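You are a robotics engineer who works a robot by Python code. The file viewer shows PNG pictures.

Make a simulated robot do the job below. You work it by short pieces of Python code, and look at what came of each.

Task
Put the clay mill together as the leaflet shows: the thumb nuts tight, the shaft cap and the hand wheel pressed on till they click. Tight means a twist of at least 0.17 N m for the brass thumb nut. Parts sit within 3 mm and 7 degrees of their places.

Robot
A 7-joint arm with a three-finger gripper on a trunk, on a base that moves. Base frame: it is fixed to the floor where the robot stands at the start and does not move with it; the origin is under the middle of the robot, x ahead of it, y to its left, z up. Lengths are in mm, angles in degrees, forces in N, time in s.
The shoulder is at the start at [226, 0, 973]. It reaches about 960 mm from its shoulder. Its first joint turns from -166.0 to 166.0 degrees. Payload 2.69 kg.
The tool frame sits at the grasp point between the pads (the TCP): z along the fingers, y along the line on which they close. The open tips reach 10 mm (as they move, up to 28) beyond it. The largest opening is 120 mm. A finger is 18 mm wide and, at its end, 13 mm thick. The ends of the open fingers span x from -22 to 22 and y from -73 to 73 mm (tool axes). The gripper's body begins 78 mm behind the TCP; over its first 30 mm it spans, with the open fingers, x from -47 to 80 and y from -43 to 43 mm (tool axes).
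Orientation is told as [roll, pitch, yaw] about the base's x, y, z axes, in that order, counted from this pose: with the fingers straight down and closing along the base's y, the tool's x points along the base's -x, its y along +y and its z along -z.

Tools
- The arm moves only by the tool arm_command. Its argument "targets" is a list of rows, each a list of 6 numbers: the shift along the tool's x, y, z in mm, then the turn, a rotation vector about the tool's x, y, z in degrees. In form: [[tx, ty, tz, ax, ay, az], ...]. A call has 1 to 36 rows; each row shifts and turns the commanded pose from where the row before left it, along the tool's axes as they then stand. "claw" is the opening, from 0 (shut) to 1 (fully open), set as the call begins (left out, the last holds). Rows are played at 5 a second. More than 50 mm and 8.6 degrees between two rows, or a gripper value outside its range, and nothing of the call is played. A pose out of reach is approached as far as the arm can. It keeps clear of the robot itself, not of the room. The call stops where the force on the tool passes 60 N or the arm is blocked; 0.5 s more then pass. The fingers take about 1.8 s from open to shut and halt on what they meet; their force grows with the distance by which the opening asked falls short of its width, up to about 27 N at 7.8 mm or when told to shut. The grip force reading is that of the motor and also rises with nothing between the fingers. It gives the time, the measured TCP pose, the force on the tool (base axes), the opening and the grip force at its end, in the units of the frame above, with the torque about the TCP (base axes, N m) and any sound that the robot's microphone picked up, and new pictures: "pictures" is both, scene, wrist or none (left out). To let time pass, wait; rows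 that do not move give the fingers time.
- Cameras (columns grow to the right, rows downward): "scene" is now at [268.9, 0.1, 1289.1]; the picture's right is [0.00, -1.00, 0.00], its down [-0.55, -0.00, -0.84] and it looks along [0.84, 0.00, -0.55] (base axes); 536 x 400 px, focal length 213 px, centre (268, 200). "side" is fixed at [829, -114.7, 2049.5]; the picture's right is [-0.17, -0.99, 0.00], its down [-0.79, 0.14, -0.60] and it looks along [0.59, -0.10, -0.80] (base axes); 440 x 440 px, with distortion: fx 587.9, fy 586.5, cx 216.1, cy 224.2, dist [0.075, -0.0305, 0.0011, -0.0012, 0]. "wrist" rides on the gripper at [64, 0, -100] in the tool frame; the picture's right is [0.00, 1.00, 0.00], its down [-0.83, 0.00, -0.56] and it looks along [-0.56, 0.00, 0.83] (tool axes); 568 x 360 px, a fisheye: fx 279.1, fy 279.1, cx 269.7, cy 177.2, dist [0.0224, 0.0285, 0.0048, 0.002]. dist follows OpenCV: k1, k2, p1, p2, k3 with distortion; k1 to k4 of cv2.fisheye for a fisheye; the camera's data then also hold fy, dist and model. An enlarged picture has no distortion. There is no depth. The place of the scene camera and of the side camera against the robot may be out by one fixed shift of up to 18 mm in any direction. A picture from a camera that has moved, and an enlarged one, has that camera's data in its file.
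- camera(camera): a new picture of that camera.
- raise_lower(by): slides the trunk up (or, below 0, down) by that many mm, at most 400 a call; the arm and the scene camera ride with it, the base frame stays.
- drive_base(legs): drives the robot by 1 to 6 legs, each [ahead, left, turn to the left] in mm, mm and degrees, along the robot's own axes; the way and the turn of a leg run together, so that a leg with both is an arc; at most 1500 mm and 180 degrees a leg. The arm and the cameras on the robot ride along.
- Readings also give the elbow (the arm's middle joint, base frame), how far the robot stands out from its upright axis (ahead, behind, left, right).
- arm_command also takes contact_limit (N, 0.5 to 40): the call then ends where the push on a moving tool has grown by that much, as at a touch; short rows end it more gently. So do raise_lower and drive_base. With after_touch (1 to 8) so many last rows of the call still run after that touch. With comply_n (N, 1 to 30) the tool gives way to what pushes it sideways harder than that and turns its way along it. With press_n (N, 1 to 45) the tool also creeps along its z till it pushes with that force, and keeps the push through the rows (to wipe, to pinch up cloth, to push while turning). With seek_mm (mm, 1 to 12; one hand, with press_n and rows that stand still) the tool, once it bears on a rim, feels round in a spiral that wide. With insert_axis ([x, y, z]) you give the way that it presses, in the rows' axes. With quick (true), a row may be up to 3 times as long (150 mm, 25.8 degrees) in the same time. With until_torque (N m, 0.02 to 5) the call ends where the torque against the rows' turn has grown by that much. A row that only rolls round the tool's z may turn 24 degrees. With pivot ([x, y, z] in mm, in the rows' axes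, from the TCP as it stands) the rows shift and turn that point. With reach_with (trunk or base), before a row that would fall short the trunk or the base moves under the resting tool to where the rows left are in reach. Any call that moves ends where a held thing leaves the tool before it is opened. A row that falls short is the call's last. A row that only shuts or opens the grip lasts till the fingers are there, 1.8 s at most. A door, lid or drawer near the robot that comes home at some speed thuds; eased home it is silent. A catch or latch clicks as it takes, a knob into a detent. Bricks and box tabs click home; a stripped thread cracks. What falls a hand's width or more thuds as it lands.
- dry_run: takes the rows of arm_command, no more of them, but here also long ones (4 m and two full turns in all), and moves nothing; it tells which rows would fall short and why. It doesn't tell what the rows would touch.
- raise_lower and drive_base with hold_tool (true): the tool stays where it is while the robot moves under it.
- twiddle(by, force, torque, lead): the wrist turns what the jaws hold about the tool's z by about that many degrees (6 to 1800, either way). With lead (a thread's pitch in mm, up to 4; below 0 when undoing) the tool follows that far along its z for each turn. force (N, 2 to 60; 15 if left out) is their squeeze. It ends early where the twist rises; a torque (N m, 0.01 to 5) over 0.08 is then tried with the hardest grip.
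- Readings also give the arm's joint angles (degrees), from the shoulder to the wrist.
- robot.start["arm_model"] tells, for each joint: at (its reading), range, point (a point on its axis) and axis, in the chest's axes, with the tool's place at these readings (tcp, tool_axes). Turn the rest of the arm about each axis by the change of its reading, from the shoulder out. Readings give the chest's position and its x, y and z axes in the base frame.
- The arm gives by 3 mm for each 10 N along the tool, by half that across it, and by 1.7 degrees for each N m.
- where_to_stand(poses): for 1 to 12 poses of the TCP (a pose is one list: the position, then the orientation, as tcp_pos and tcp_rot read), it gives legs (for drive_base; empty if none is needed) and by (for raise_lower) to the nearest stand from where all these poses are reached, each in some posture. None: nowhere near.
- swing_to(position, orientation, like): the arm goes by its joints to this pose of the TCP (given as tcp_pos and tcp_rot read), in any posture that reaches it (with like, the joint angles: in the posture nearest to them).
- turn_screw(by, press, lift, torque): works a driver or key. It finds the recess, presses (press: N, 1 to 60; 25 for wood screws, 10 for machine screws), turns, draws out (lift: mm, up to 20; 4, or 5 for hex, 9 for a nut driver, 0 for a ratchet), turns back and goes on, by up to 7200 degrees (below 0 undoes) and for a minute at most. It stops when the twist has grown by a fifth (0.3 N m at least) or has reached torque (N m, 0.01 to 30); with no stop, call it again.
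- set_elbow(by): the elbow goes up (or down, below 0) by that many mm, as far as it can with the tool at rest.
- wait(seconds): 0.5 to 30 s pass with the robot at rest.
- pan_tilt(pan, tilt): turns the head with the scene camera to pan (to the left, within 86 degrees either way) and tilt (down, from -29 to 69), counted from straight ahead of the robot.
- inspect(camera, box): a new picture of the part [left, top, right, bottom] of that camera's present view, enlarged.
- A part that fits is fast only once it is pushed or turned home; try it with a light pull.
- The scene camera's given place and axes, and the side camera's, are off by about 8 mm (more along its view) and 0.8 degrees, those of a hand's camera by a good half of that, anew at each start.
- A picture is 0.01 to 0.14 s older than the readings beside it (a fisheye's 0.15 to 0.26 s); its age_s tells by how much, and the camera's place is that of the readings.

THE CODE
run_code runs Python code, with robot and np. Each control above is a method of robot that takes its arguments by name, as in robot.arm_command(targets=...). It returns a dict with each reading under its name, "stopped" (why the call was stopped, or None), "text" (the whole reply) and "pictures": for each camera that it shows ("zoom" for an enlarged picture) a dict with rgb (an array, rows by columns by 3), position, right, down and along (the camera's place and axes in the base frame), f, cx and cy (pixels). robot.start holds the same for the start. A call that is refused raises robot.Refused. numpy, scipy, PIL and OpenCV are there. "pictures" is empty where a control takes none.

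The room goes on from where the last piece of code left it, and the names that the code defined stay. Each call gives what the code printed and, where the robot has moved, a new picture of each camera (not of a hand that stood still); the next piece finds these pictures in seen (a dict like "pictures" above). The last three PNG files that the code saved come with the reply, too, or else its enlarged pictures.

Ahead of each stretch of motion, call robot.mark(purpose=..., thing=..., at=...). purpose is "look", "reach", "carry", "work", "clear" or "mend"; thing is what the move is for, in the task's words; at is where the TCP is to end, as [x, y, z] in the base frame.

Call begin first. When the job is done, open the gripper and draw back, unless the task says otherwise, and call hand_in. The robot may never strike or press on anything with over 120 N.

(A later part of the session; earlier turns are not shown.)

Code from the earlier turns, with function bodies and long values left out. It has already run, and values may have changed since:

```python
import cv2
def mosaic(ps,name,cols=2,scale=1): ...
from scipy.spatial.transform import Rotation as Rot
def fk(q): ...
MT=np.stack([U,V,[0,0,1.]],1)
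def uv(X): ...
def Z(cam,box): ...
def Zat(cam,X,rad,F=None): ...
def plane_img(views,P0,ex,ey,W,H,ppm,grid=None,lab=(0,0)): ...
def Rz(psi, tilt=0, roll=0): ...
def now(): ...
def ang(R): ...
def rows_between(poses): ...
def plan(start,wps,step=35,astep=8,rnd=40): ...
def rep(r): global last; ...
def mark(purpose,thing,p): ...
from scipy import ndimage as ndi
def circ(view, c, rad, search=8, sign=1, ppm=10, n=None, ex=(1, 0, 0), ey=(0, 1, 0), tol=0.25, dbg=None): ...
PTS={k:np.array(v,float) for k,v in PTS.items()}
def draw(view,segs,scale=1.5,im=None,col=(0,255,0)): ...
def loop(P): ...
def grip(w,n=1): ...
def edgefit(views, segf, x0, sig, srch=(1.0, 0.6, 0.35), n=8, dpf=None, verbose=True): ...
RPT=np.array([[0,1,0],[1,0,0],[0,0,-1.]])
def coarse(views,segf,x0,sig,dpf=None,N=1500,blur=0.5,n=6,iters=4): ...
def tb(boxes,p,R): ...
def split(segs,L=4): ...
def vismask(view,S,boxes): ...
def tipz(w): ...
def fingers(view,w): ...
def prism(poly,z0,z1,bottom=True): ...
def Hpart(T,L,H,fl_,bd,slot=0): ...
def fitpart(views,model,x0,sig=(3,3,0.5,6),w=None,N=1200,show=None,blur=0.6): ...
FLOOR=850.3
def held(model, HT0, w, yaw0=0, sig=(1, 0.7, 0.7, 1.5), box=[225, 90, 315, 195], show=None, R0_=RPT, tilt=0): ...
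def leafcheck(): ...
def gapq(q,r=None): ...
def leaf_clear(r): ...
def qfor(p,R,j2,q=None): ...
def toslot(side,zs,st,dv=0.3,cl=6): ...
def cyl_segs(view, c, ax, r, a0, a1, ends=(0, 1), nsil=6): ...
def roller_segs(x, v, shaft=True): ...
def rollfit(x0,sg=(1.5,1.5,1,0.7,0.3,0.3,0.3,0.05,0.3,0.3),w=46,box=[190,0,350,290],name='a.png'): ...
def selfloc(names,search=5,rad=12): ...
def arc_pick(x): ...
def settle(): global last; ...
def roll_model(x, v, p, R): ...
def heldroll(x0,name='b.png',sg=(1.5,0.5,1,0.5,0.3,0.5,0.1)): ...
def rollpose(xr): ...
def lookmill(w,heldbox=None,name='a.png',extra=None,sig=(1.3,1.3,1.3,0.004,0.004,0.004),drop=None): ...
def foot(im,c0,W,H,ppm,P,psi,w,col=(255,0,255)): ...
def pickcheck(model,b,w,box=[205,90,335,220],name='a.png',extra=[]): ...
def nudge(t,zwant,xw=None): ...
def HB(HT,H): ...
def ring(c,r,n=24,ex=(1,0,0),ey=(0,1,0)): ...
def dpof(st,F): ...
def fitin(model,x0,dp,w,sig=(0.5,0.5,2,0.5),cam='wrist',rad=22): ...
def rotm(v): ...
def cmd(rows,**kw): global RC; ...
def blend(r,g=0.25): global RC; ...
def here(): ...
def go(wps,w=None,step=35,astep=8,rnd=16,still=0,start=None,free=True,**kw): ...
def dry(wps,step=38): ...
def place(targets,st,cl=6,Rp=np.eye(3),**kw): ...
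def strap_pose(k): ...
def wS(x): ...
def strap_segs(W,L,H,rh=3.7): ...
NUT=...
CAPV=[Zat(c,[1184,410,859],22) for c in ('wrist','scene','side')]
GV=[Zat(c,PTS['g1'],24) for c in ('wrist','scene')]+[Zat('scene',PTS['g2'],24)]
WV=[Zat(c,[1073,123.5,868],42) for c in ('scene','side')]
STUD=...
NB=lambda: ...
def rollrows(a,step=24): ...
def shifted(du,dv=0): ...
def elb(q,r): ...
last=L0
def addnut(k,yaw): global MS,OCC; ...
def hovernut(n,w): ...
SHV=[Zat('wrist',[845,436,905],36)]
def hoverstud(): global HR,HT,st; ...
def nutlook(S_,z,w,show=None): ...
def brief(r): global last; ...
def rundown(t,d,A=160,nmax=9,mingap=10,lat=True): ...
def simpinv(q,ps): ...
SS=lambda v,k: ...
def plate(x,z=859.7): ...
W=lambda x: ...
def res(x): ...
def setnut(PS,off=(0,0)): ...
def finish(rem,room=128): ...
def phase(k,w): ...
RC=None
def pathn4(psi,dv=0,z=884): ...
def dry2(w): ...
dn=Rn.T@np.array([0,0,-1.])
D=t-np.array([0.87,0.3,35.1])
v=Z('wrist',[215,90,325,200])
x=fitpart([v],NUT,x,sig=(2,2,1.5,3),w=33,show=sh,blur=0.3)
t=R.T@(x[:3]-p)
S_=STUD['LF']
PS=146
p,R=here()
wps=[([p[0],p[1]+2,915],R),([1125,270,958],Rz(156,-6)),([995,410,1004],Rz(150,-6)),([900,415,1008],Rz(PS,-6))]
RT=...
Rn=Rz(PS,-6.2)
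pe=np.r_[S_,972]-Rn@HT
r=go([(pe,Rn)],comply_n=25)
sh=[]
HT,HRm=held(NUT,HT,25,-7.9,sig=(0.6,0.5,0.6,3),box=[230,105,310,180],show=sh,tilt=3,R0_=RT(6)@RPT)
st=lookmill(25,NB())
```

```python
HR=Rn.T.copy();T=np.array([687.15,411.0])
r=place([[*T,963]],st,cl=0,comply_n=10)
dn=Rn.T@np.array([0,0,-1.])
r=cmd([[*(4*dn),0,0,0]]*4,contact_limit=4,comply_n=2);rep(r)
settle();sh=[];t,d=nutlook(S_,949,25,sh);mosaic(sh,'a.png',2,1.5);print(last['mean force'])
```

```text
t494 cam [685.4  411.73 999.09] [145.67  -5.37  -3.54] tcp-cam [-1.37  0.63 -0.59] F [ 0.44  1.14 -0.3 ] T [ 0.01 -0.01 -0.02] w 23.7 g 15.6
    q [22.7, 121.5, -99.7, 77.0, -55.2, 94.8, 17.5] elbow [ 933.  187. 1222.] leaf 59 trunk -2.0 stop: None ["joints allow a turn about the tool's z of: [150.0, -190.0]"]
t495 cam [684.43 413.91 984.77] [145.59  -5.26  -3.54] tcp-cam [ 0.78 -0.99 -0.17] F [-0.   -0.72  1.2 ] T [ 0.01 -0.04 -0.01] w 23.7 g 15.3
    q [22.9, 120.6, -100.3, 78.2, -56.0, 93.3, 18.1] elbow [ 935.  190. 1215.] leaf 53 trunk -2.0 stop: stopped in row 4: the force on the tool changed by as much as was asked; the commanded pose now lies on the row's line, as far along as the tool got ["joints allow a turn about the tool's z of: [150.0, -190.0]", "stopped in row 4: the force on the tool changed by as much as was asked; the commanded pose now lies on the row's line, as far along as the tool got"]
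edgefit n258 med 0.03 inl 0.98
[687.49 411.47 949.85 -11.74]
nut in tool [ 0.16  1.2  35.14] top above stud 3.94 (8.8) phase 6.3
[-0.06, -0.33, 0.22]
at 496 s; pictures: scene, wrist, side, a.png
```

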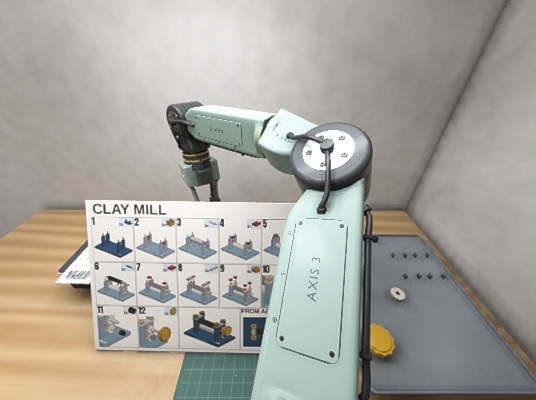

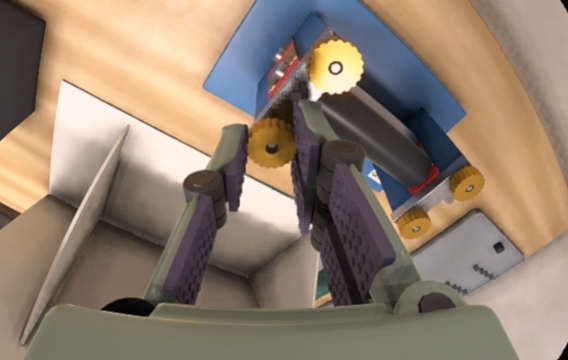

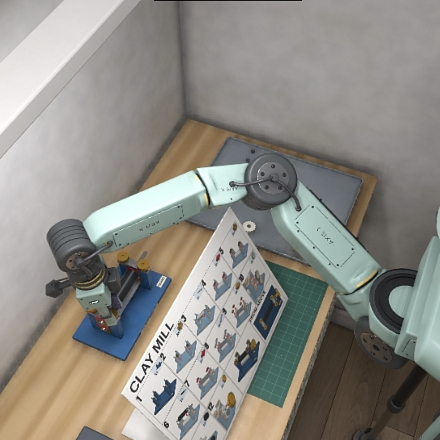

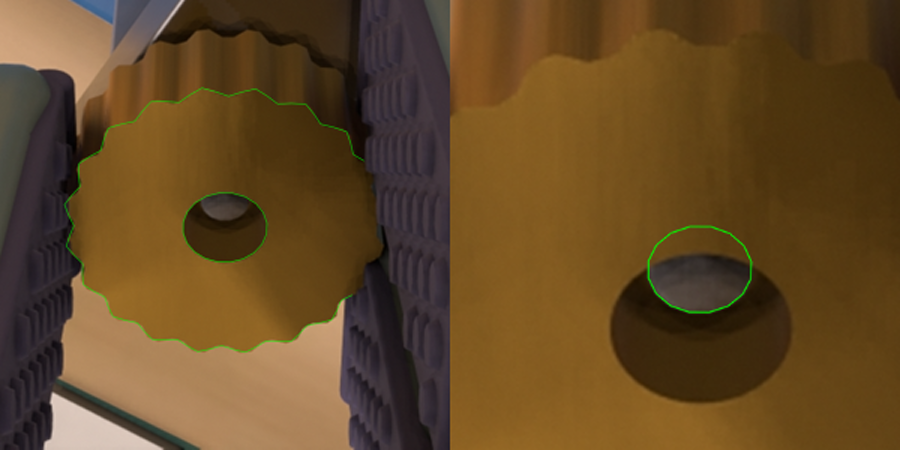

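```python
mark('work','thumb nut',[*S_,978])
p,_=here();R=RC;nb=p+R@t;R2=Rz(PS)@rotm([0,0,0]);R2=R@Rot.from_euler('y',6.2,degrees=True).as_matrix();print(ang(R2))
rows=[[0]*6]+rows_between([(p,R),(nb-R2@np.array([0,0.4,33.3]),R2)])
r=cmd(rows,claw=31.5/120,comply_n=4);brief(r);settle();sh=[];t,d=nutlook(S_,948,31,sh);mosaic(sh,'a.png',2,1.5);print(ang(now()[1]))
if np.hypot(t[0],t[1]-0.4)<1.6:
    r=cmd([[0]*6]+rollrows(146,21),claw=18/120,press_n=2,comply_n=2);brief(r)
    t,d,ok=rundown(t,d-0.4,138,3,mingap=14);print(ok,(d+0.07)*360)
```

```text
[146.09  -0.11  -0.14]
  t497 psi 146 j2 121.9 j7 20 leaf 69 F [ 0.9 -0.4 -1.2] Tz -0.03 w 31.6 None []
edgefit n300 med 0.03 inl 0.98
[687.64 410.66 949.36   6.22]
nut in tool [ 0.14  0.31 35.96] top above stud 3.96 (12.3) phase 6.2
[145.87  -0.32  -0.03]
  t500 psi 292 j2 125.0 j7 165 leaf 82 F [1.2 2.6 2.6] Tz 0.05 w 23.7 None []
  t502 psi 154 j2 110.7 j7 33 leaf 16 F [0.9 0.5 0.1] Tz 0.01 w 31.6 None []
edgefit n300 med 0.03 inl 0.98
[687.81 410.89 948.59   4.17]
nut in tool [-1.34  1.4  32.29] top above stud 3.52 (9.9) phase 4.2
  t505 psi 292 j2 124.9 j7 164 leaf 81 F [ 4.  -0.9 -0.2] Tz 0.02 w 23.4 None []
  t508 psi 154 j2 110.9 j7 33 leaf 19 F [ 0.4  0.4 -0.1] Tz -0.01 w 31.6 None []
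edgefit n299 med 0.03 inl 0.98
[687.19 410.64 948.2   10.33]
nut in tool [ 0.24  0.64 33.2 ] top above stud 3.20 (9.1) phase 10.3
  t510 psi 292 j2 125.0 j7 164 leaf 82 F [ 0.   3.2 -0.4] Tz 0.04 w 23.6 None []
  t512 psi 154 j2 110.7 j7 33 leaf 17 F [0.  0.5 0. ] Tz 0.02 w 31.5 None []
edgefit n300 med 0.03 inl 0.99
[688.48 409.71 947.4   -1.19]
nut in tool [-0.8   1.43 33.86] top above stud 2.72 (9.6) phase 16.8
  t516 psi 293 j2 125.0 j7 165 leaf 82 F [ 3.  -0.3  0.3] Tz -0.01 w 24.0 None []
False 866.4000000000002
at 515 s; pictures: scene, wrist, side, a.png
```

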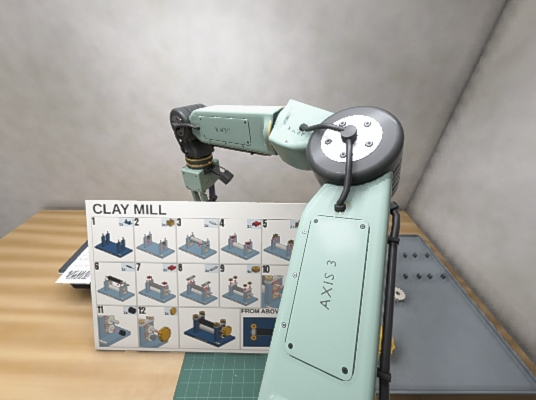

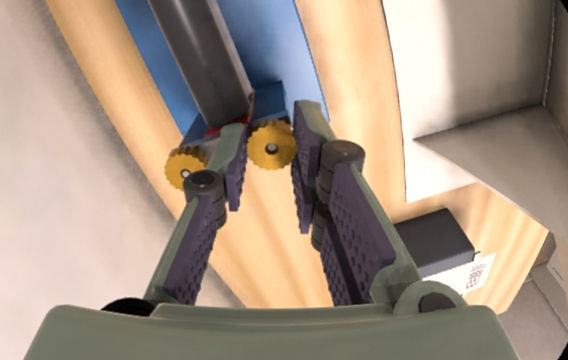

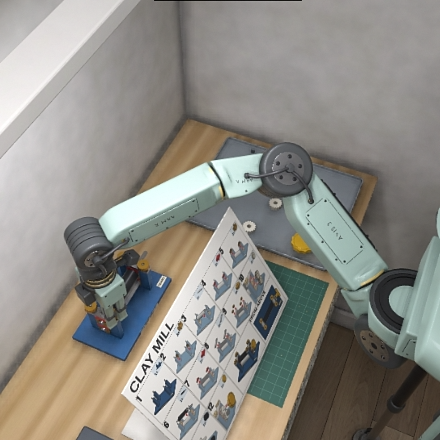

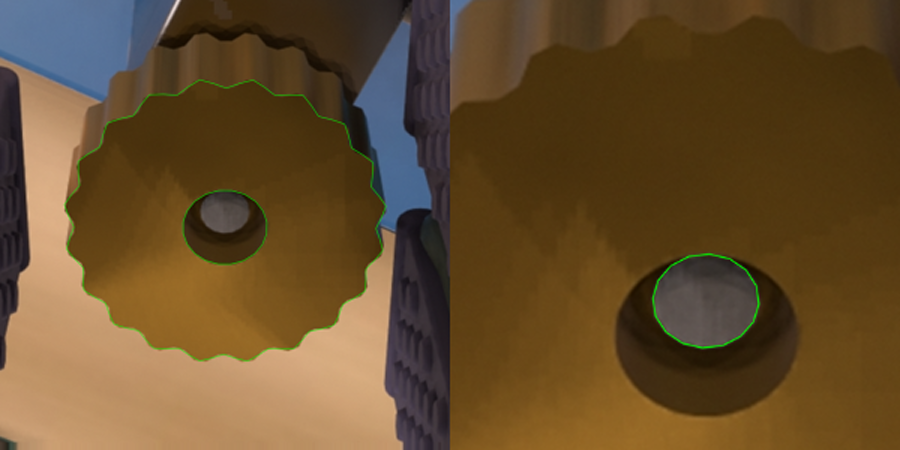

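```python
t,d,ok=rundown(t,d,138,6,mingap=11);print(ok,(d+0.07)*360)
```

```text
t518 psi 154 j2 110.8 j7 33 leaf 18 F [ 0.4  0.4 -0.2] Tz 0.02 w 31.7 None []
edgefit n300 med 0.03 inl 0.98
[688.81 411.18 947.23   4.72]
nut in tool [-0.64  0.43 33.36] top above stud 2.34 (10.2) phase 4.7
  t521 psi 292 j2 125.0 j7 164 leaf 82 F [ 4.  -0.4  0.4] Tz 0.04 w 23.5 None []
  t523 psi 154 j2 110.7 j7 33 leaf 18 F [ 0.2  0.  -0.3] Tz 0.03 w 31.4 None []
edgefit n299 med 0.03 inl 0.98
[688.17 409.5  946.02  10.46]
nut in tool [-0.74  0.33 33.62] top above stud 1.98 (10.7) phase 10.5
  t526 psi 292 j2 124.9 j7 164 leaf 81 F [ 2.6 -0.7  0.4] Tz 0.04 w 23.8 None []
  t528 psi 154 j2 110.7 j7 33 leaf 19 F [ 0.1 -0.4  0.3] Tz 0.0 w 31.6 None []
edgefit n300 med 0.03 inl 0.99
[687.66 410.22 946.6   -1.95]
nut in tool [-0.    0.81 33.33] top above stud 1.62 (9.8) phase 16.1
  t531 psi 292 j2 124.9 j7 165 leaf 82 F [0.1 2.4 0.8] Tz 0.06 w 23.1 None []
  t534 psi 154 j2 110.7 j7 33 leaf 18 F [0.4 0.4 0.2] Tz -0.01 w 31.5 None []
edgefit n300 med 0.03 inl 0.98
[688.4  410.03 945.36 -14.13]
nut in tool [-0.29  0.56 33.98] top above stud 1.24 (10.1) phase 3.9
  t537 psi 292 j2 124.9 j7 164 leaf 81 F [ 0.2 -0.2 -0.7] Tz 0.01 w 23.1 None []
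  t539 psi 154 j2 110.6 j7 33 leaf 18 F [-0.2 -0.4 -0.3] Tz -0.06 w 31.6 None []
edgefit n300 med 0.03 inl 0.98
[688.07 410.28 945.33  -8.18]
nut in tool [ 0.24  0.86 33.01] top above stud 0.84 (10.1) phase 9.8
  t542 psi 292 j2 124.9 j7 165 leaf 81 F [0.2 1.1 1. ] Tz 0.0 w 23.5 None []
  t544 psi 154 j2 110.7 j7 33 leaf 18 F [ 0.5 -0.4 -0.2] Tz 0.0 w 31.3 None []
edgefit n300 med 0.03 inl 0.99
[688.08 410.16 944.81  -2.29]
nut in tool [ 0.02  0.46 33.14] top above stud 0.48 (10.8) phase 15.7
  t547 psi 292 j2 124.9 j7 165 leaf 82 F [-0.7 -0.5 -0.1] Tz 0.01 w 23.2 None []
False 60.000000000000384
at 547 s; pictures: scene, wrist, side, a.png
```

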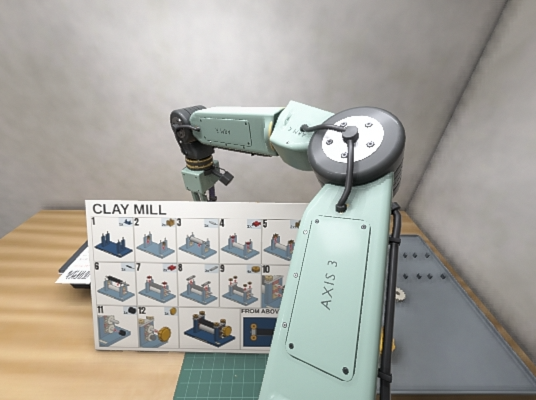

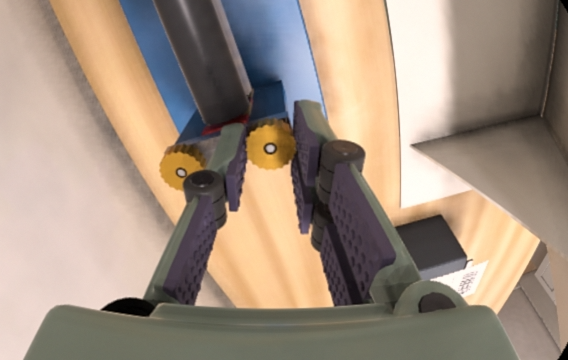

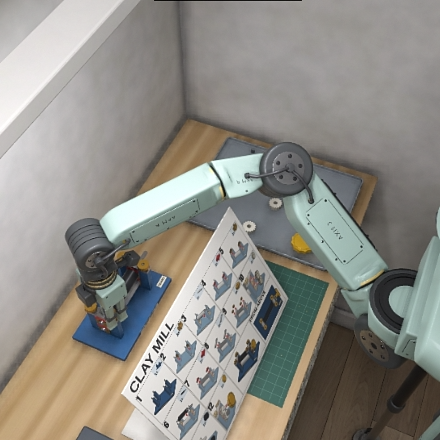

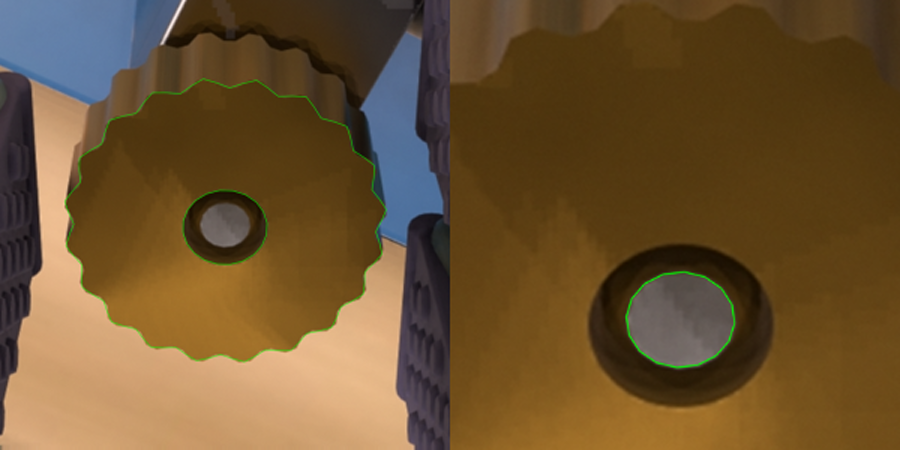

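```python
r=cmd([[0]*6]+rollrows(-108),claw=31.5/120,comply_n=4);brief(r)
settle();sh=[];t,d=nutlook(S_,944+d,31,sh);rem=(d+0.08)*360;print(rem)
t,d=finish(rem,110)
```

```text
t549 psi 184 j2 113.2 j7 62 leaf 28 F [-0.4 -0.3 -0.4] Tz 0.02 w 31.5 None []
edgefit n300 med 0.03 inl 0.98
[687.75 410.49 944.95   5.79]
nut in tool [-0.14  0.9  33.93] top above stud 0.08 (16.0) phase 5.8
57.60000000000027
  t557 psi 273 j2 122.9 j7 146 leaf 72 F [1.7 0.4 1.5] Tz -0.21 w 23.2 stopped in row 22: the torque grew by the amount asked; the commanded pose is now the measured one []
edgefit n283 med 0.03 inl 0.97
[687.11 409.86 943.93   6.91]
nut in tool [-1.57  0.53 33.9 ] top above stud -0.08 (19.7) phase 6.9
[-0.12, 0.13, -0.12] [0.66, -0.27, 0.82]
at 558 s; pictures: scene, wrist, side, a.png
```

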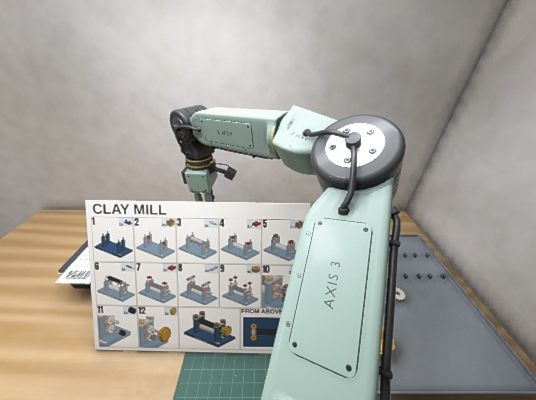

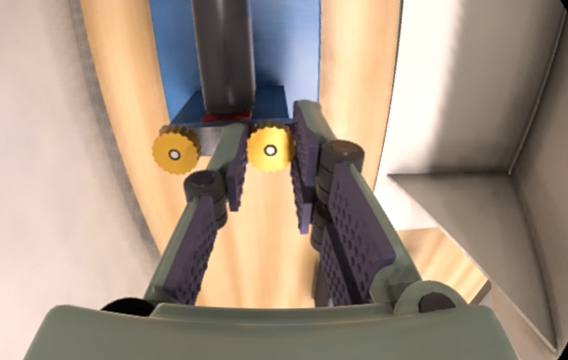

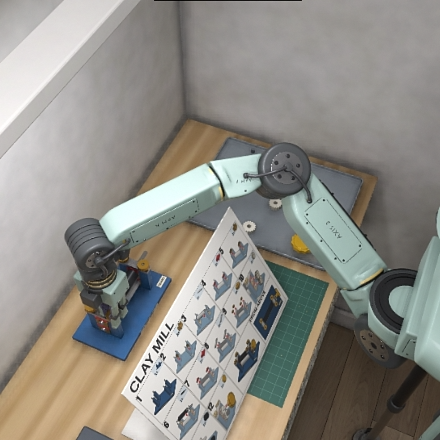

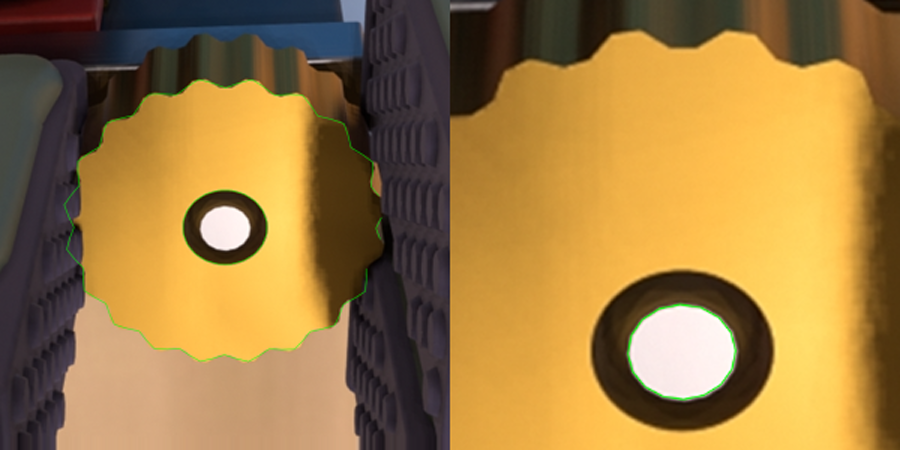

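```python
r=cmd(rollrows(10,2.5),comply_n=10);brief(r);settle();print(last['wrist_torque'])
mark('clear','thumb nut',[*S_,1004])
RC=None;blend(last)
r=cmd([[0]*6],claw=32/120,comply_n=10);brief(r);settle();ph=phase('LF',32);print(ph)
addnut('LF',ph[0])
sv=[Zat('side',[819,436,945],45),Zat('side',[845,436,900],45)];mosaic([u.rgb for u in sv],'a.png',2)
```

```text
t559 psi 282 j2 124.1 j7 155 leaf 78 F [-0.1 -0.2 -6.8] Tz 0.35 w 23.2 None []
[-0.01, 0.02, 0.3]
  t560 psi 282 j2 124.3 j7 155 leaf 79 F [-0.2 -0.2  0.9] Tz 0.03 w 32.2 None []
edgefit n300 med 0.03 inl 1.00
[688.3  410.06 945.63  -0.07]
edgefit n300 med 0.03 inl 1.00
[688.3  410.06 945.63  -0.07]
[np.float64(17.930933670064118), np.float64(17.929113182562634)]
at 561 s; pictures: scene, wrist, side, a.png
```

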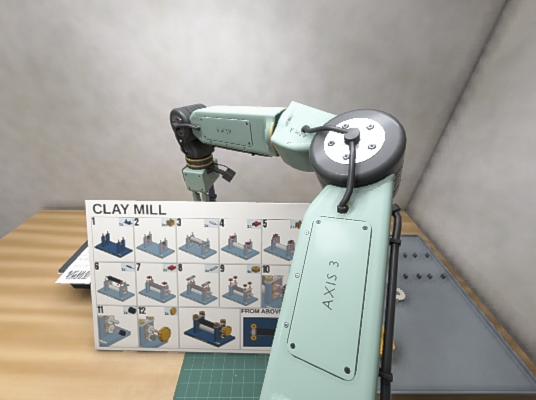

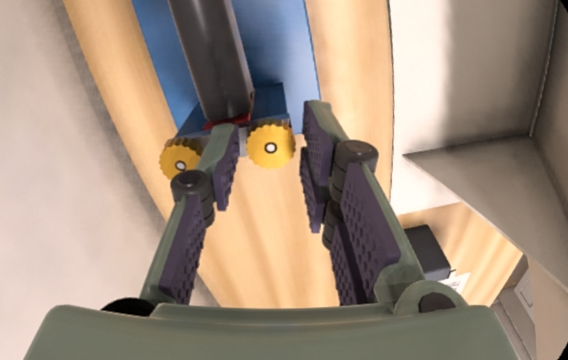

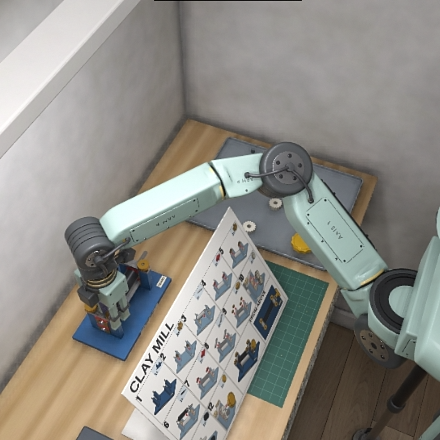

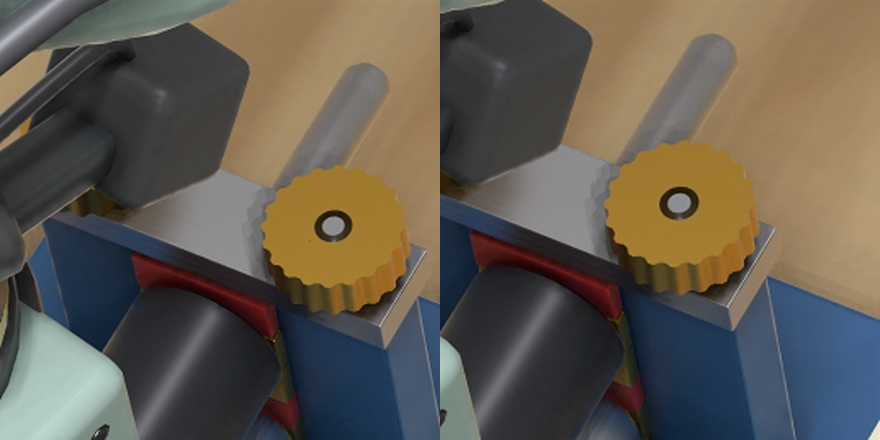

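```python
def brief(r):
    global last
    last=r;print('  t%.0f'%r['time_s'],'q',r['joint angles'],'leaf %.0f'%leaf_clear(r),'F',(MT.T@np.array(r['contact_force'])).round(1),'T',(MT.T@np.array(r['wrist_torque'])).round(2),'w',r['width'],r['grip_force'],[l for l in r['text'].split('\n') if not any(l.startswith(k) for k in ('time_s','tcp_','contact_force:','wrist_torque','width','grip_force','joint','elbow','trunk tr','robot x','stands','chest','head'))])
out=[]
def profile(v,c,r0,r1,key):
    ppm=16;W=2*r1+2;im=plane_img(v,c,(1,0,0),(0,1,0),W,W,ppm);m=key(im.astype(float))
    A=np.radians(np.arange(0,360,0.25));rs=np.arange(r0,r1,0.02)
    pr=ndi.map_coordinates(m,[W*ppm/2-ppm*np.sin(A)[:,None]*rs,W*ppm/2+ppm*np.cos(A)[:,None]*rs],order=1)
    return im,rs[np.gradient(ndi.gaussian_filter1d(pr,3,axis=1),axis=1).argmin(1)]
GP={}
for n in ('g1','g2'):
    v=Zat('scene',PTS[n],21);o=circ(v,PTS[n],5.35,2);print(o);c=o[0]
    im,e=profile(v,c,13,19,lambda g:g.sum(2));out.append(im)
    sp=np.fft.rfft(e-e.mean())/len(e)*2;k=np.argsort(-abs(sp))[:5];print(e.mean(),np.percentile(e,[3,97]),k,abs(sp[k]).round(2),np.degrees(np.angle(sp[k])).round())
    ph=-np.degrees(np.angle(sp[16]))/16;GP[n]=ph;E=np.median(np.roll(e,-int(round(ph*4))).reshape(16,90),0);print('tip at',ph,E[::3].round(2))
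mosaic(out,'a.png',2)
mosaic([u.rgb for u in CAPV if u is not CAPV[2]]+[Zat('side',[1186,412,859],22).rgb,Zat('scene',[1186,412,859],22).rgb],'b.png',3)
```

```text
(array([1075.62,  262.31,  862.27]), np.float64(4.963482014719926), np.float64(0.08988443659849113), np.float64(0.162529105597411))
16.074902777777712 [13.3  18.74] [ 32  89   1 217  24] [0.33 0.28 0.27 0.26 0.24] [ -40. -135.  107.   14. -148.]
tip at -5.696681000206217 [15.17 16.85 16.68 15.68 15.6  15.31 16.07 16.52 16.23 17.38 16.41 16.82 15.56 16.52 15.15 15.68 14.68 15.74 15.09 15.61 16.45 16.54 16.13 16.86
 17.76 16.23 16.75 15.97 15.72 16.6 ]
(array([1169.45,  229.62,  862.3 ]), np.float64(5.310906472978918), np.float64(0.39395339479042235), np.float64(0.01760371608409106))
15.729444444444384 [13.34 18.6 ] [16 12  5  2  6] [0.83 0.49 0.44 0.39 0.35] [-106.   -3.  145.   70.   -7.]
tip at 6.651584322124304 [16.57 16.57 16.55 16.58 16.6  16.52 16.35 16.01 15.73 15.51 15.34 15.11 14.87 14.68 14.7  14.77 14.72 14.69 14.71 14.8  14.84 14.9  15.29 15.49
 15.58 15.84 16.24 16.39 16.51 16.52]
at 561 s; pictures: a.png, b.png
```

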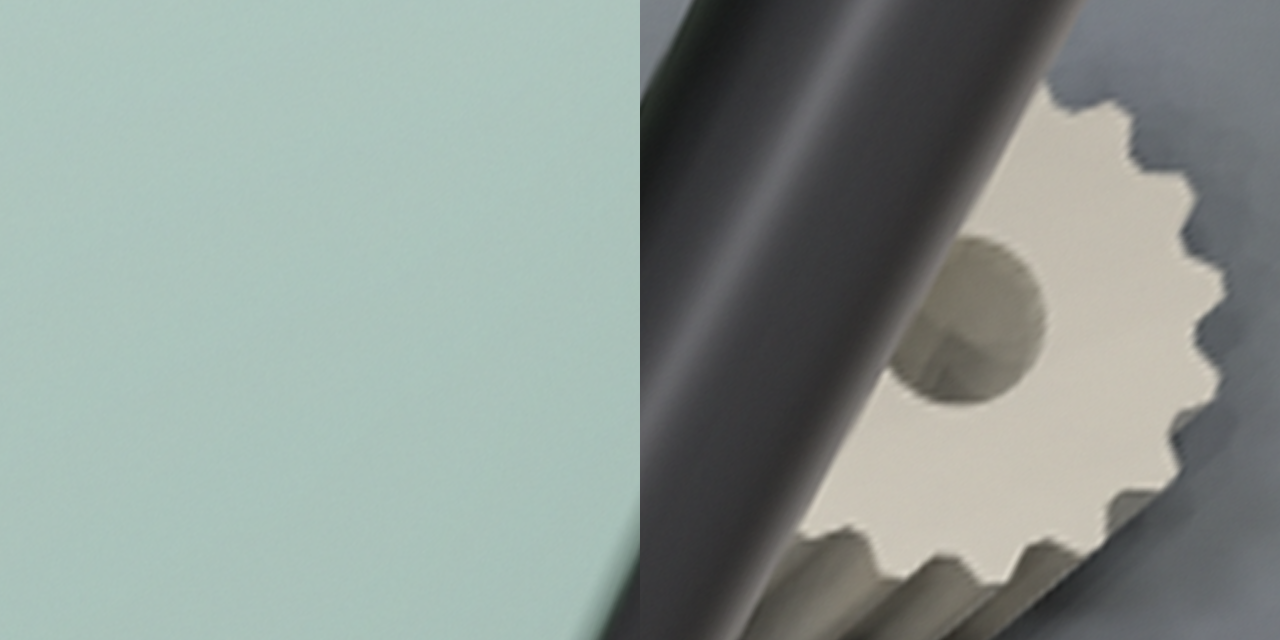

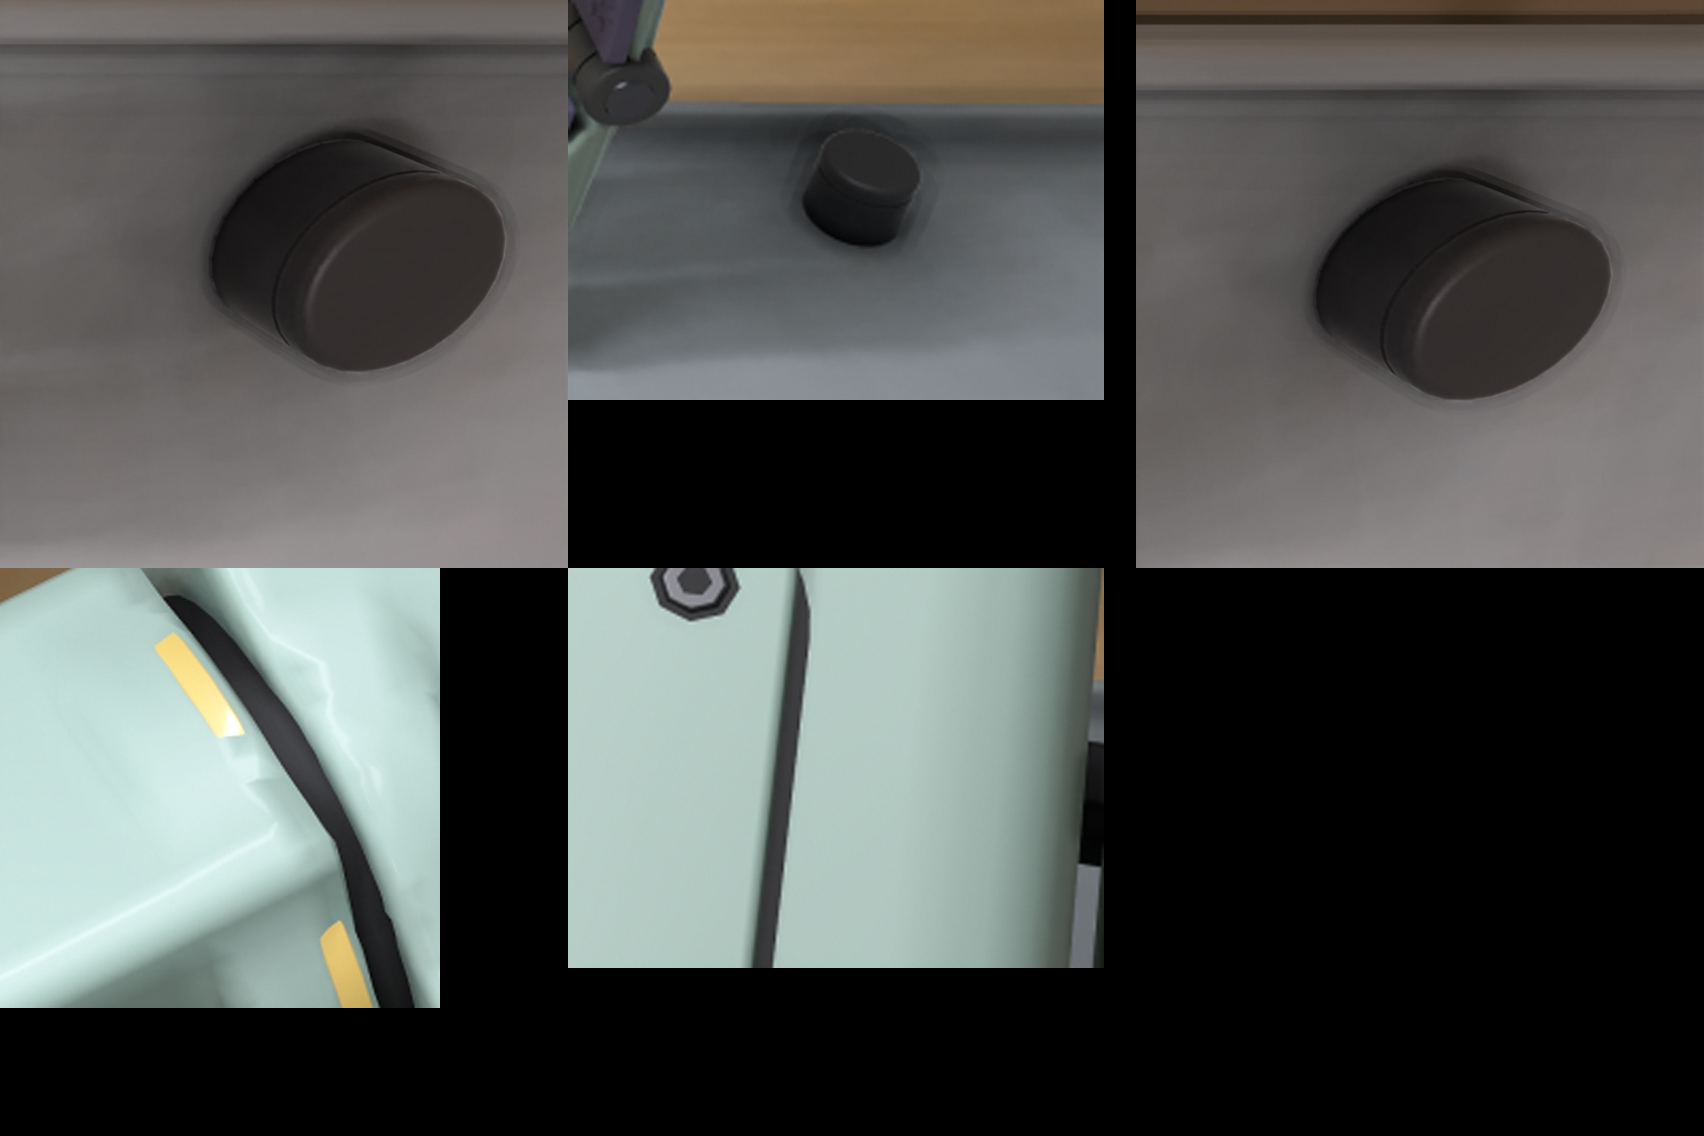

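```python
out=[]
for n,v in (('g1',GV[1]),('g2',GV[2])):
    o=circ(v,PTS[n],5.35,2);print(o);c=o[0]
    im,e=profile(v,c,13,18,lambda g:g.sum(2));out.append(im)
    sp=np.fft.rfft(e-e.mean())/len(e)*2
    ph=-np.degrees(np.angle(sp[16]))/16;GP[n]=ph;E=np.median(np.roll(e,-int(round(ph*4))).reshape(16,90),0);print('tip at',ph,E[::3].round(2))
o=circ(WV[1],np.array([1073,123.5,878.5]),23,3,sign=-1);print(o)
im,e=profile(WV[1],np.array([1073,123.5,878.5]),24.5,31,lambda g:g[...,0]-g[...,2]);out.append(cv2.resize(im,(608,608)))
sp=np.fft.rfft(e-e.mean())/len(e)*2;k=np.argsort(-abs(sp))[:5];print(e.mean(),np.percentile(e,[3,97]),k,abs(sp[k]).round(2),np.degrees(np.angle(sp[k])).round())
mosaic(out,'a.png',3)
# cap
cv_=[CAPV[0],CAPV[1],CAPV[3]]
def capS(x,v):
    c=np.array([x[0],x[1],FLOOR]);return cyl_segs(v,c,(0,0,1),x[2],0,x[3]-3,ends=(0,1))+[s for s in ring(c+[0,0,x[3]-0.6],x[2]-0.5,24) if (np.mean(s,0)-c)[:2]@(v.pose()[0]-c)[:2]<-0.3*x[2]*np.linalg.norm((v.pose()[0]-c)[:2])]
x0=np.array([1186,413,9.5,17.]);m={}
def capF(x,v):
    c=np.array([x[0],x[1],FLOOR]);e=(v.pose()[0]-np.array([1186,413,FLOOR]))[:2];a0=np.arctan2(-e[1],-e[0]);A=a0+np.linspace(-1.2,1.2,10);P=[c+[(x[2]-0.4)*np.cos(a),(x[2]-0.4)*np.sin(a),x[3]-0.4] for a in A]
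    return cyl_segs(v,c,(0,0,1),x[2],0,x[3]-3,ends=(0,1))+[(P[i],P[i+1]) for i in range(9)]
xc=coarse(cv_,capF,x0,(2.5,2.5,0.7,2),N=700,n=2,blur=0.4);xc=edgefit(cv_,capF,xc,(2,2,0.7,2),n=3);print('cap',xc)
mosaic([draw(v,capF(xc,v),1) for v in cv_]+[u.rgb for u in SHV],'b.png',3)
```

```text
(array([1073.97,  262.98,  862.27]), np.float64(5.316556918392009), np.float64(0.8724929063803251), np.float64(0.023525727867750135))
tip at 10.739974456153167 [16.58 16.58 16.55 16.55 16.5  16.32 15.97 15.79 15.49 15.28 14.95 14.78 14.74 14.72 14.72 14.72 14.7  14.73 14.74 14.79 15.03 15.23 15.48 15.77
 16.03 16.37 16.51 16.54 16.58 16.6 ]
(array([1169.44,  229.62,  862.3 ]), np.float64(5.319751462675171), np.float64(0.8464645055964408), np.float64(0.022580689194414916))
tip at 7.809561803107187 [16.58 16.58 16.57 16.59 16.5  16.36 16.08 15.75 15.51 15.3  15.04 14.8  14.7  14.7  14.72 14.71 14.71 14.73 14.76 14.81 14.94 15.26 15.42 15.67
 16.01 16.28 16.53 16.6  16.59 16.6 ]
(array([1073.6 ,  123.96,  878.5 ]), np.float64(22.96334899619161), np.float64(0.4514011118093295), np.float64(0.1794956257271624))
27.69626388888882 [26.36 30.53] [12  1  3  2  4] [1.11 0.4  0.24 0.22 0.22] [  21.  -92.  -36.   89. -169.]
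edgefit n301 med 0.14 inl 0.67
cap [1190.88  414.5     8.93   14.62]
at 561 s; pictures: a.png, b.png
```

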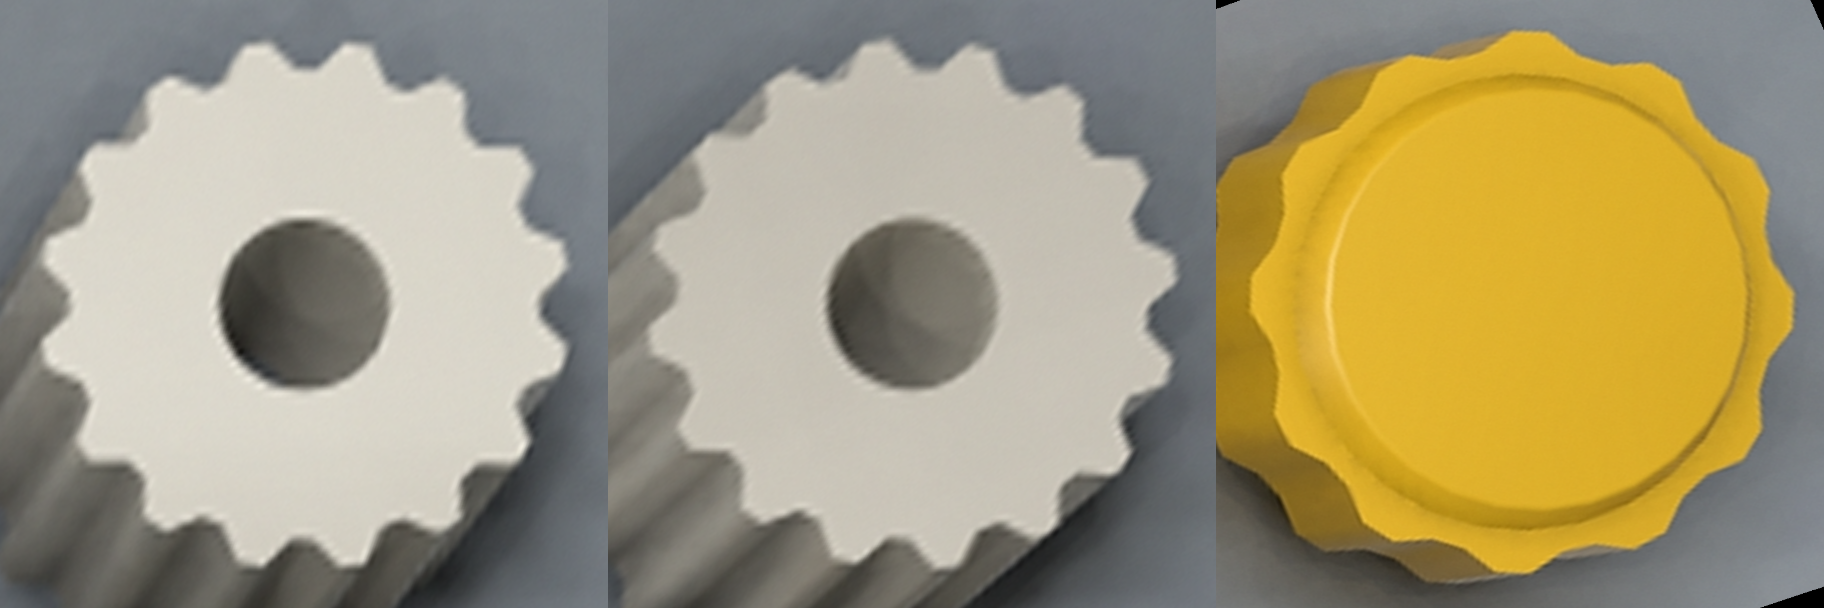

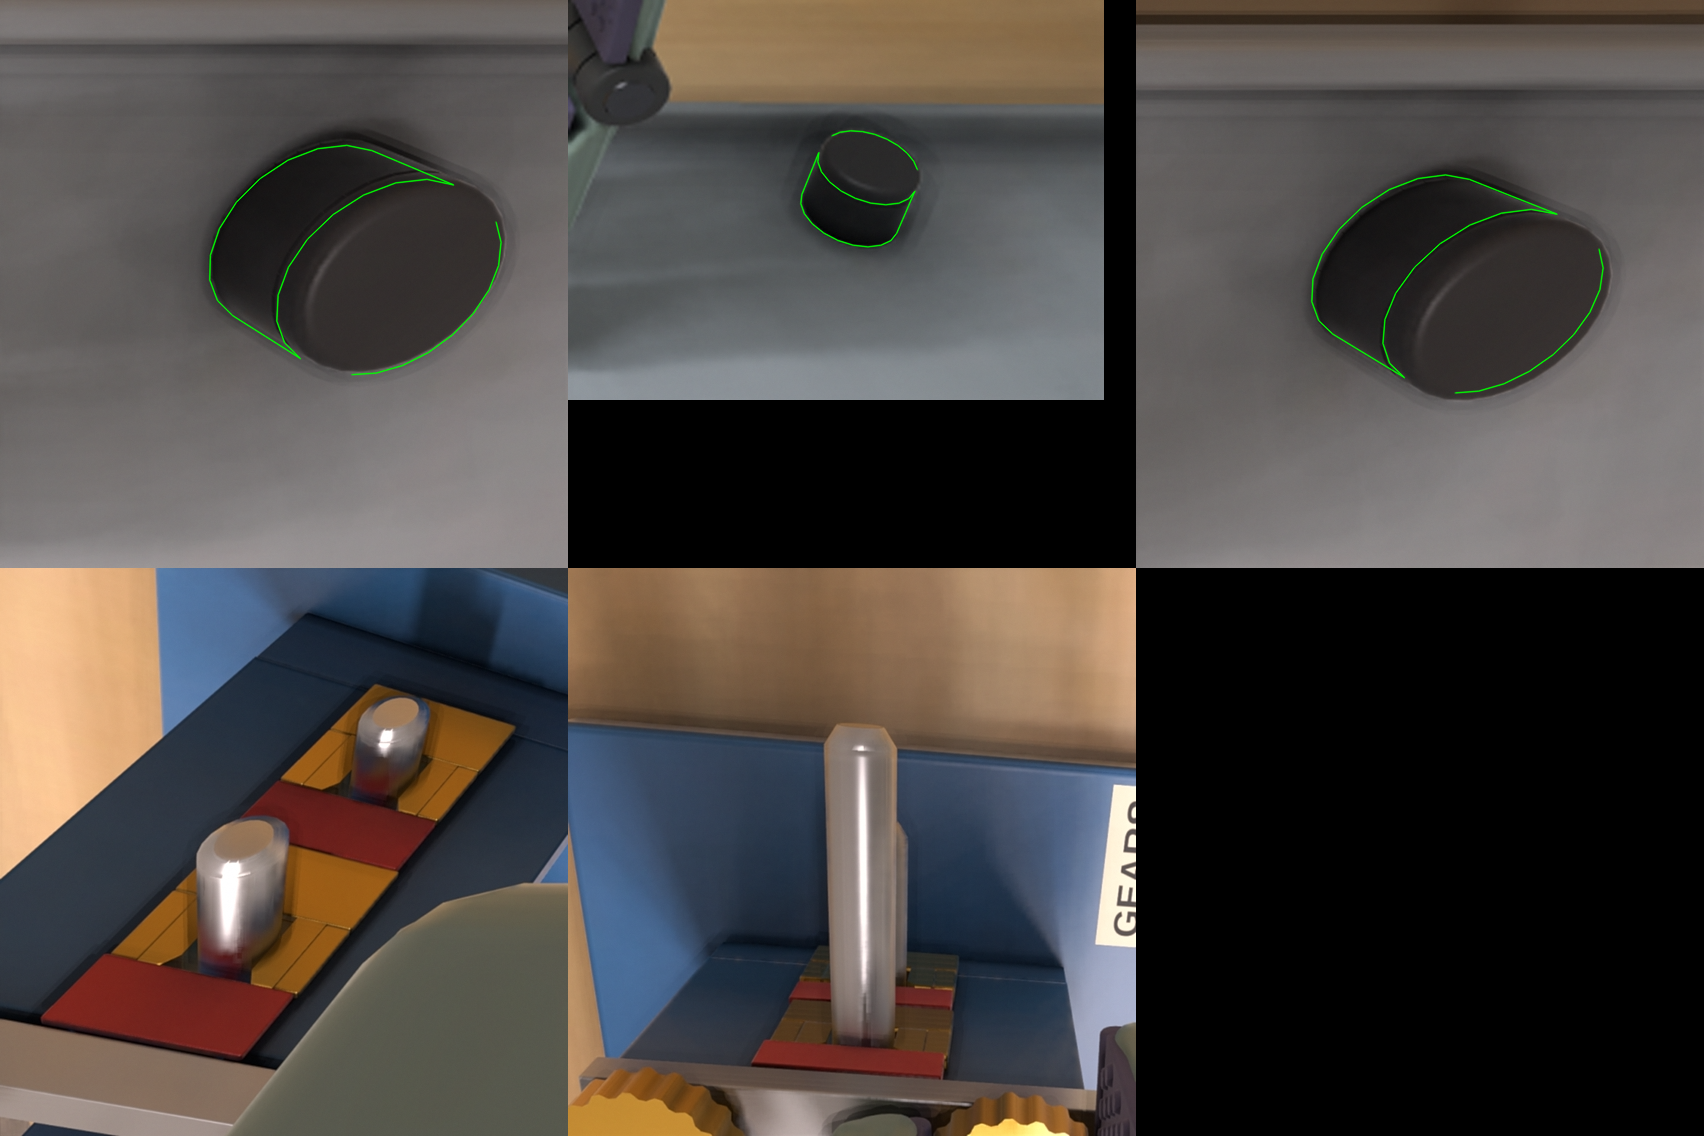

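```python
def tooth(n,prof): return [(r*np.cos(np.radians(a+360/n*k)),r*np.sin(np.radians(a+360/n*k))) for k in range(n) for a,r in prof]
GEAR=(np.array(list(loop([(x_,y_,12.0) for x_,y_ in tooth(16,[(-3.1,16.58),(3.1,16.58),(8.3,14.72),(14.2,14.72)])]))+list(ring((0,0,12.0),5.32,24))),[])
PTS['g1'][:2]=[1073.9,263.1];PTS['g2'][:2]=[1169.4,229.7]
TL=12
RH=Rz(90,90-TL);print(RH.round(2))
AX=np.array([np.sin(np.radians(TL)),0,np.cos(np.radians(TL))]);print(RH@AX,Rz(90,-TL)@AX)
def armpts(q):
    C=np.array(last['chest position']);A=np.array(last['chest axes']).T;return np.array([uv(C+A@p) for p in fk(q)[2]])
p,R=here();Rg=Rz(170,-TL);pg=np.r_[PTS['g1'][:2],FLOOR]-Rg@np.array([0,0,37])
ph=np.array([880,436.3,887])-RH@np.array([0,0,37]);pf=np.array([829,436.3,887])-RH@np.array([0,0,37]);print(pg,ph,pf)
w=[([p[0],p[1],1005],R),([860,425,1005],Rz(275)),([1000,405,1000],Rz(240)),(pg+[0,0,45],Rg),(pg,Rg),(pg+[0,0,50],Rg),([1030,420,935],Rz(110,55)),(ph,RH),(pf,RH)]
dry2(w)
for q in simpinv([90,101,-85,108,-78,100,15],plan((pg,Rg),w[5:],45,12,14)): print(q.round(),round(gapq(q)),armpts(q)[[3,5,6]].round().tolist())
```

```text
[[-0.21 -0.   -0.98]
 [-0.    1.   -0.  ]
 [ 0.98  0.   -0.21]]
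[-1. -0. -0.] [-0. -0. -1.]
[1072.56  270.68  886.49] [916.19 436.3  894.69] [865.19 436.3  894.69]
23 every row is in reach
Traceback (most recent call last):
  File "code142", line 13, in <module>
    for q in simpinv([90,101,-85,108,-78,100,15],plan((pg,Rg),w[5:],45,12,14)): print(q.round(),round(gapq(q)),armpts(q)[[3,5,6]].round().tolist())
             ~~~~~~~^^^^^^^^^^^^^^^^^^^^^^^^^^^^^^^^^^^^^^^^^^^^^^^^^^^^^^^^^^
  File "code113", line 9, in simpinv
    e=err(q,pc,Rc);J=np.array([(e-err(q+0.01*np.eye(7)[i],pc,Rc))/0.01 for i in range(7)]).T
  File "code113", line 5, in err
    def err(q,pc,Rc): t,Rq,_=fk(q);return np.r_[(pc-t)/200,Rot.from_matrix(Rc@Rq.T).as_rotvec()]
                             ~~^^^
  File "code6", line 14, in fk
    Ri=Rot.from_rotvec(AX[i]*np.radians(q[i]-q0[i])).as_matrix()
       ~~~~~~~~~~~~~~~^^^^^^^^^^^^^^^^^^^^^^^^^^^^^^
ValueError: Expected `rot_vec` to have shape (3,) or (N, 3), got ()
at 561 s; pictures: scene, wrist, side
```

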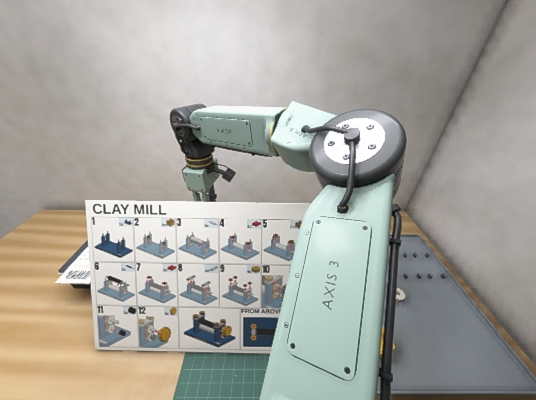

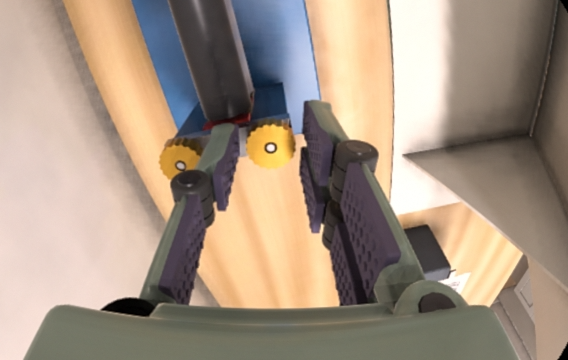

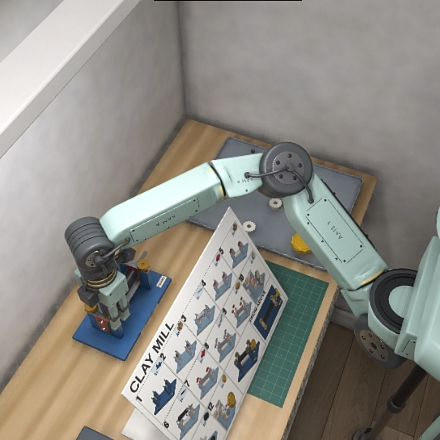

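```python
GAX=AX.copy();AX=np.array(robot.start['arm_model']['axis'],float);AX/=np.linalg.norm(AX,axis=1)[:,None]
print(leaf_clear(last))
for q in simpinv([90,101,-85,108,-78,100,15],plan((pg,Rg),w[5:],45,12,14)): print(q.round(),round(gapq(q)),armpts(q)[[3,5,6]].round().tolist())
```

```text
79.43765339115195
[ 81. 101. -87. 106. -75. 102.  16.] 105 [[1189.0, -21.0, 1108.0], [1064.0, 319.0, 1117.0], [1067.0, 304.0, 1048.0]]
[ 80. 104. -83. 104. -72. 105.  15.] 112 [[1184.0, -20.0, 1129.0], [1064.0, 320.0, 1158.0], [1066.0, 305.0, 1090.0]]
[ 82. 101. -80. 104. -72. 102.   9.] 123 [[1189.0, -28.0, 1117.0], [1076.0, 311.0, 1170.0], [1073.0, 304.0, 1101.0]]
[ 83.  98. -77. 103. -73.  98.   0.] 135 [[1195.0, -34.0, 1095.0], [1092.0, 305.0, 1170.0], [1083.0, 305.0, 1100.0]]
[ 83.  93. -74. 102. -73.  94.  -9.] 151 [[1199.0, -37.0, 1068.0], [1112.0, 301.0, 1164.0], [1095.0, 308.0, 1096.0]]
[ 83.  89. -72. 100. -72.  91. -18.] 168 [[1200.0, -36.0, 1041.0], [1132.0, 302.0, 1153.0], [1108.0, 314.0, 1088.0]]
[ 82.  84. -70.  97. -71.  89. -28.] 188 [[1197.0, -30.0, 1013.0], [1154.0, 307.0, 1137.0], [1122.0, 324.0, 1077.0]]
[ 80.  79. -68.  93. -69.  88. -39.] 194 [[1191.0, -19.0, 986.0], [1176.0, 318.0, 1116.0], [1136.0, 337.0, 1063.0]]
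[ 77.  75. -65.  87. -66.  88. -50.] 181 [[1182.0, -3.0, 963.0], [1195.0, 334.0, 1094.0], [1147.0, 354.0, 1047.0]]
[ 73.  72. -63.  81. -62.  89. -61.] 164 [[1169.0, 17.0, 942.0], [1209.0, 355.0, 1065.0], [1154.0, 374.0, 1026.0]]
[ 69.  68. -62.  78. -58.  90. -67.] 144 [[1152.0, 38.0, 919.0], [1194.0, 381.0, 1025.0], [1133.0, 395.0, 994.0]]
[ 64.  64. -61.  73. -53.  92. -72.] 119 [[1129.0, 61.0, 897.0], [1171.0, 411.0, 981.0], [1105.0, 417.0, 959.0]]
[ 59.  61. -61.  70. -50.  94. -77.] 95 [[1106.0, 82.0, 880.0], [1138.0, 436.0, 944.0], [1070.0, 436.0, 929.0]]
[ 58.  59. -62.  76. -51.  88. -74.] 88 [[1098.0, 82.0, 869.0], [1095.0, 436.0, 944.0], [1027.0, 436.0, 929.0]]
at 561 s; pictures: none, as the robot has not moved
```

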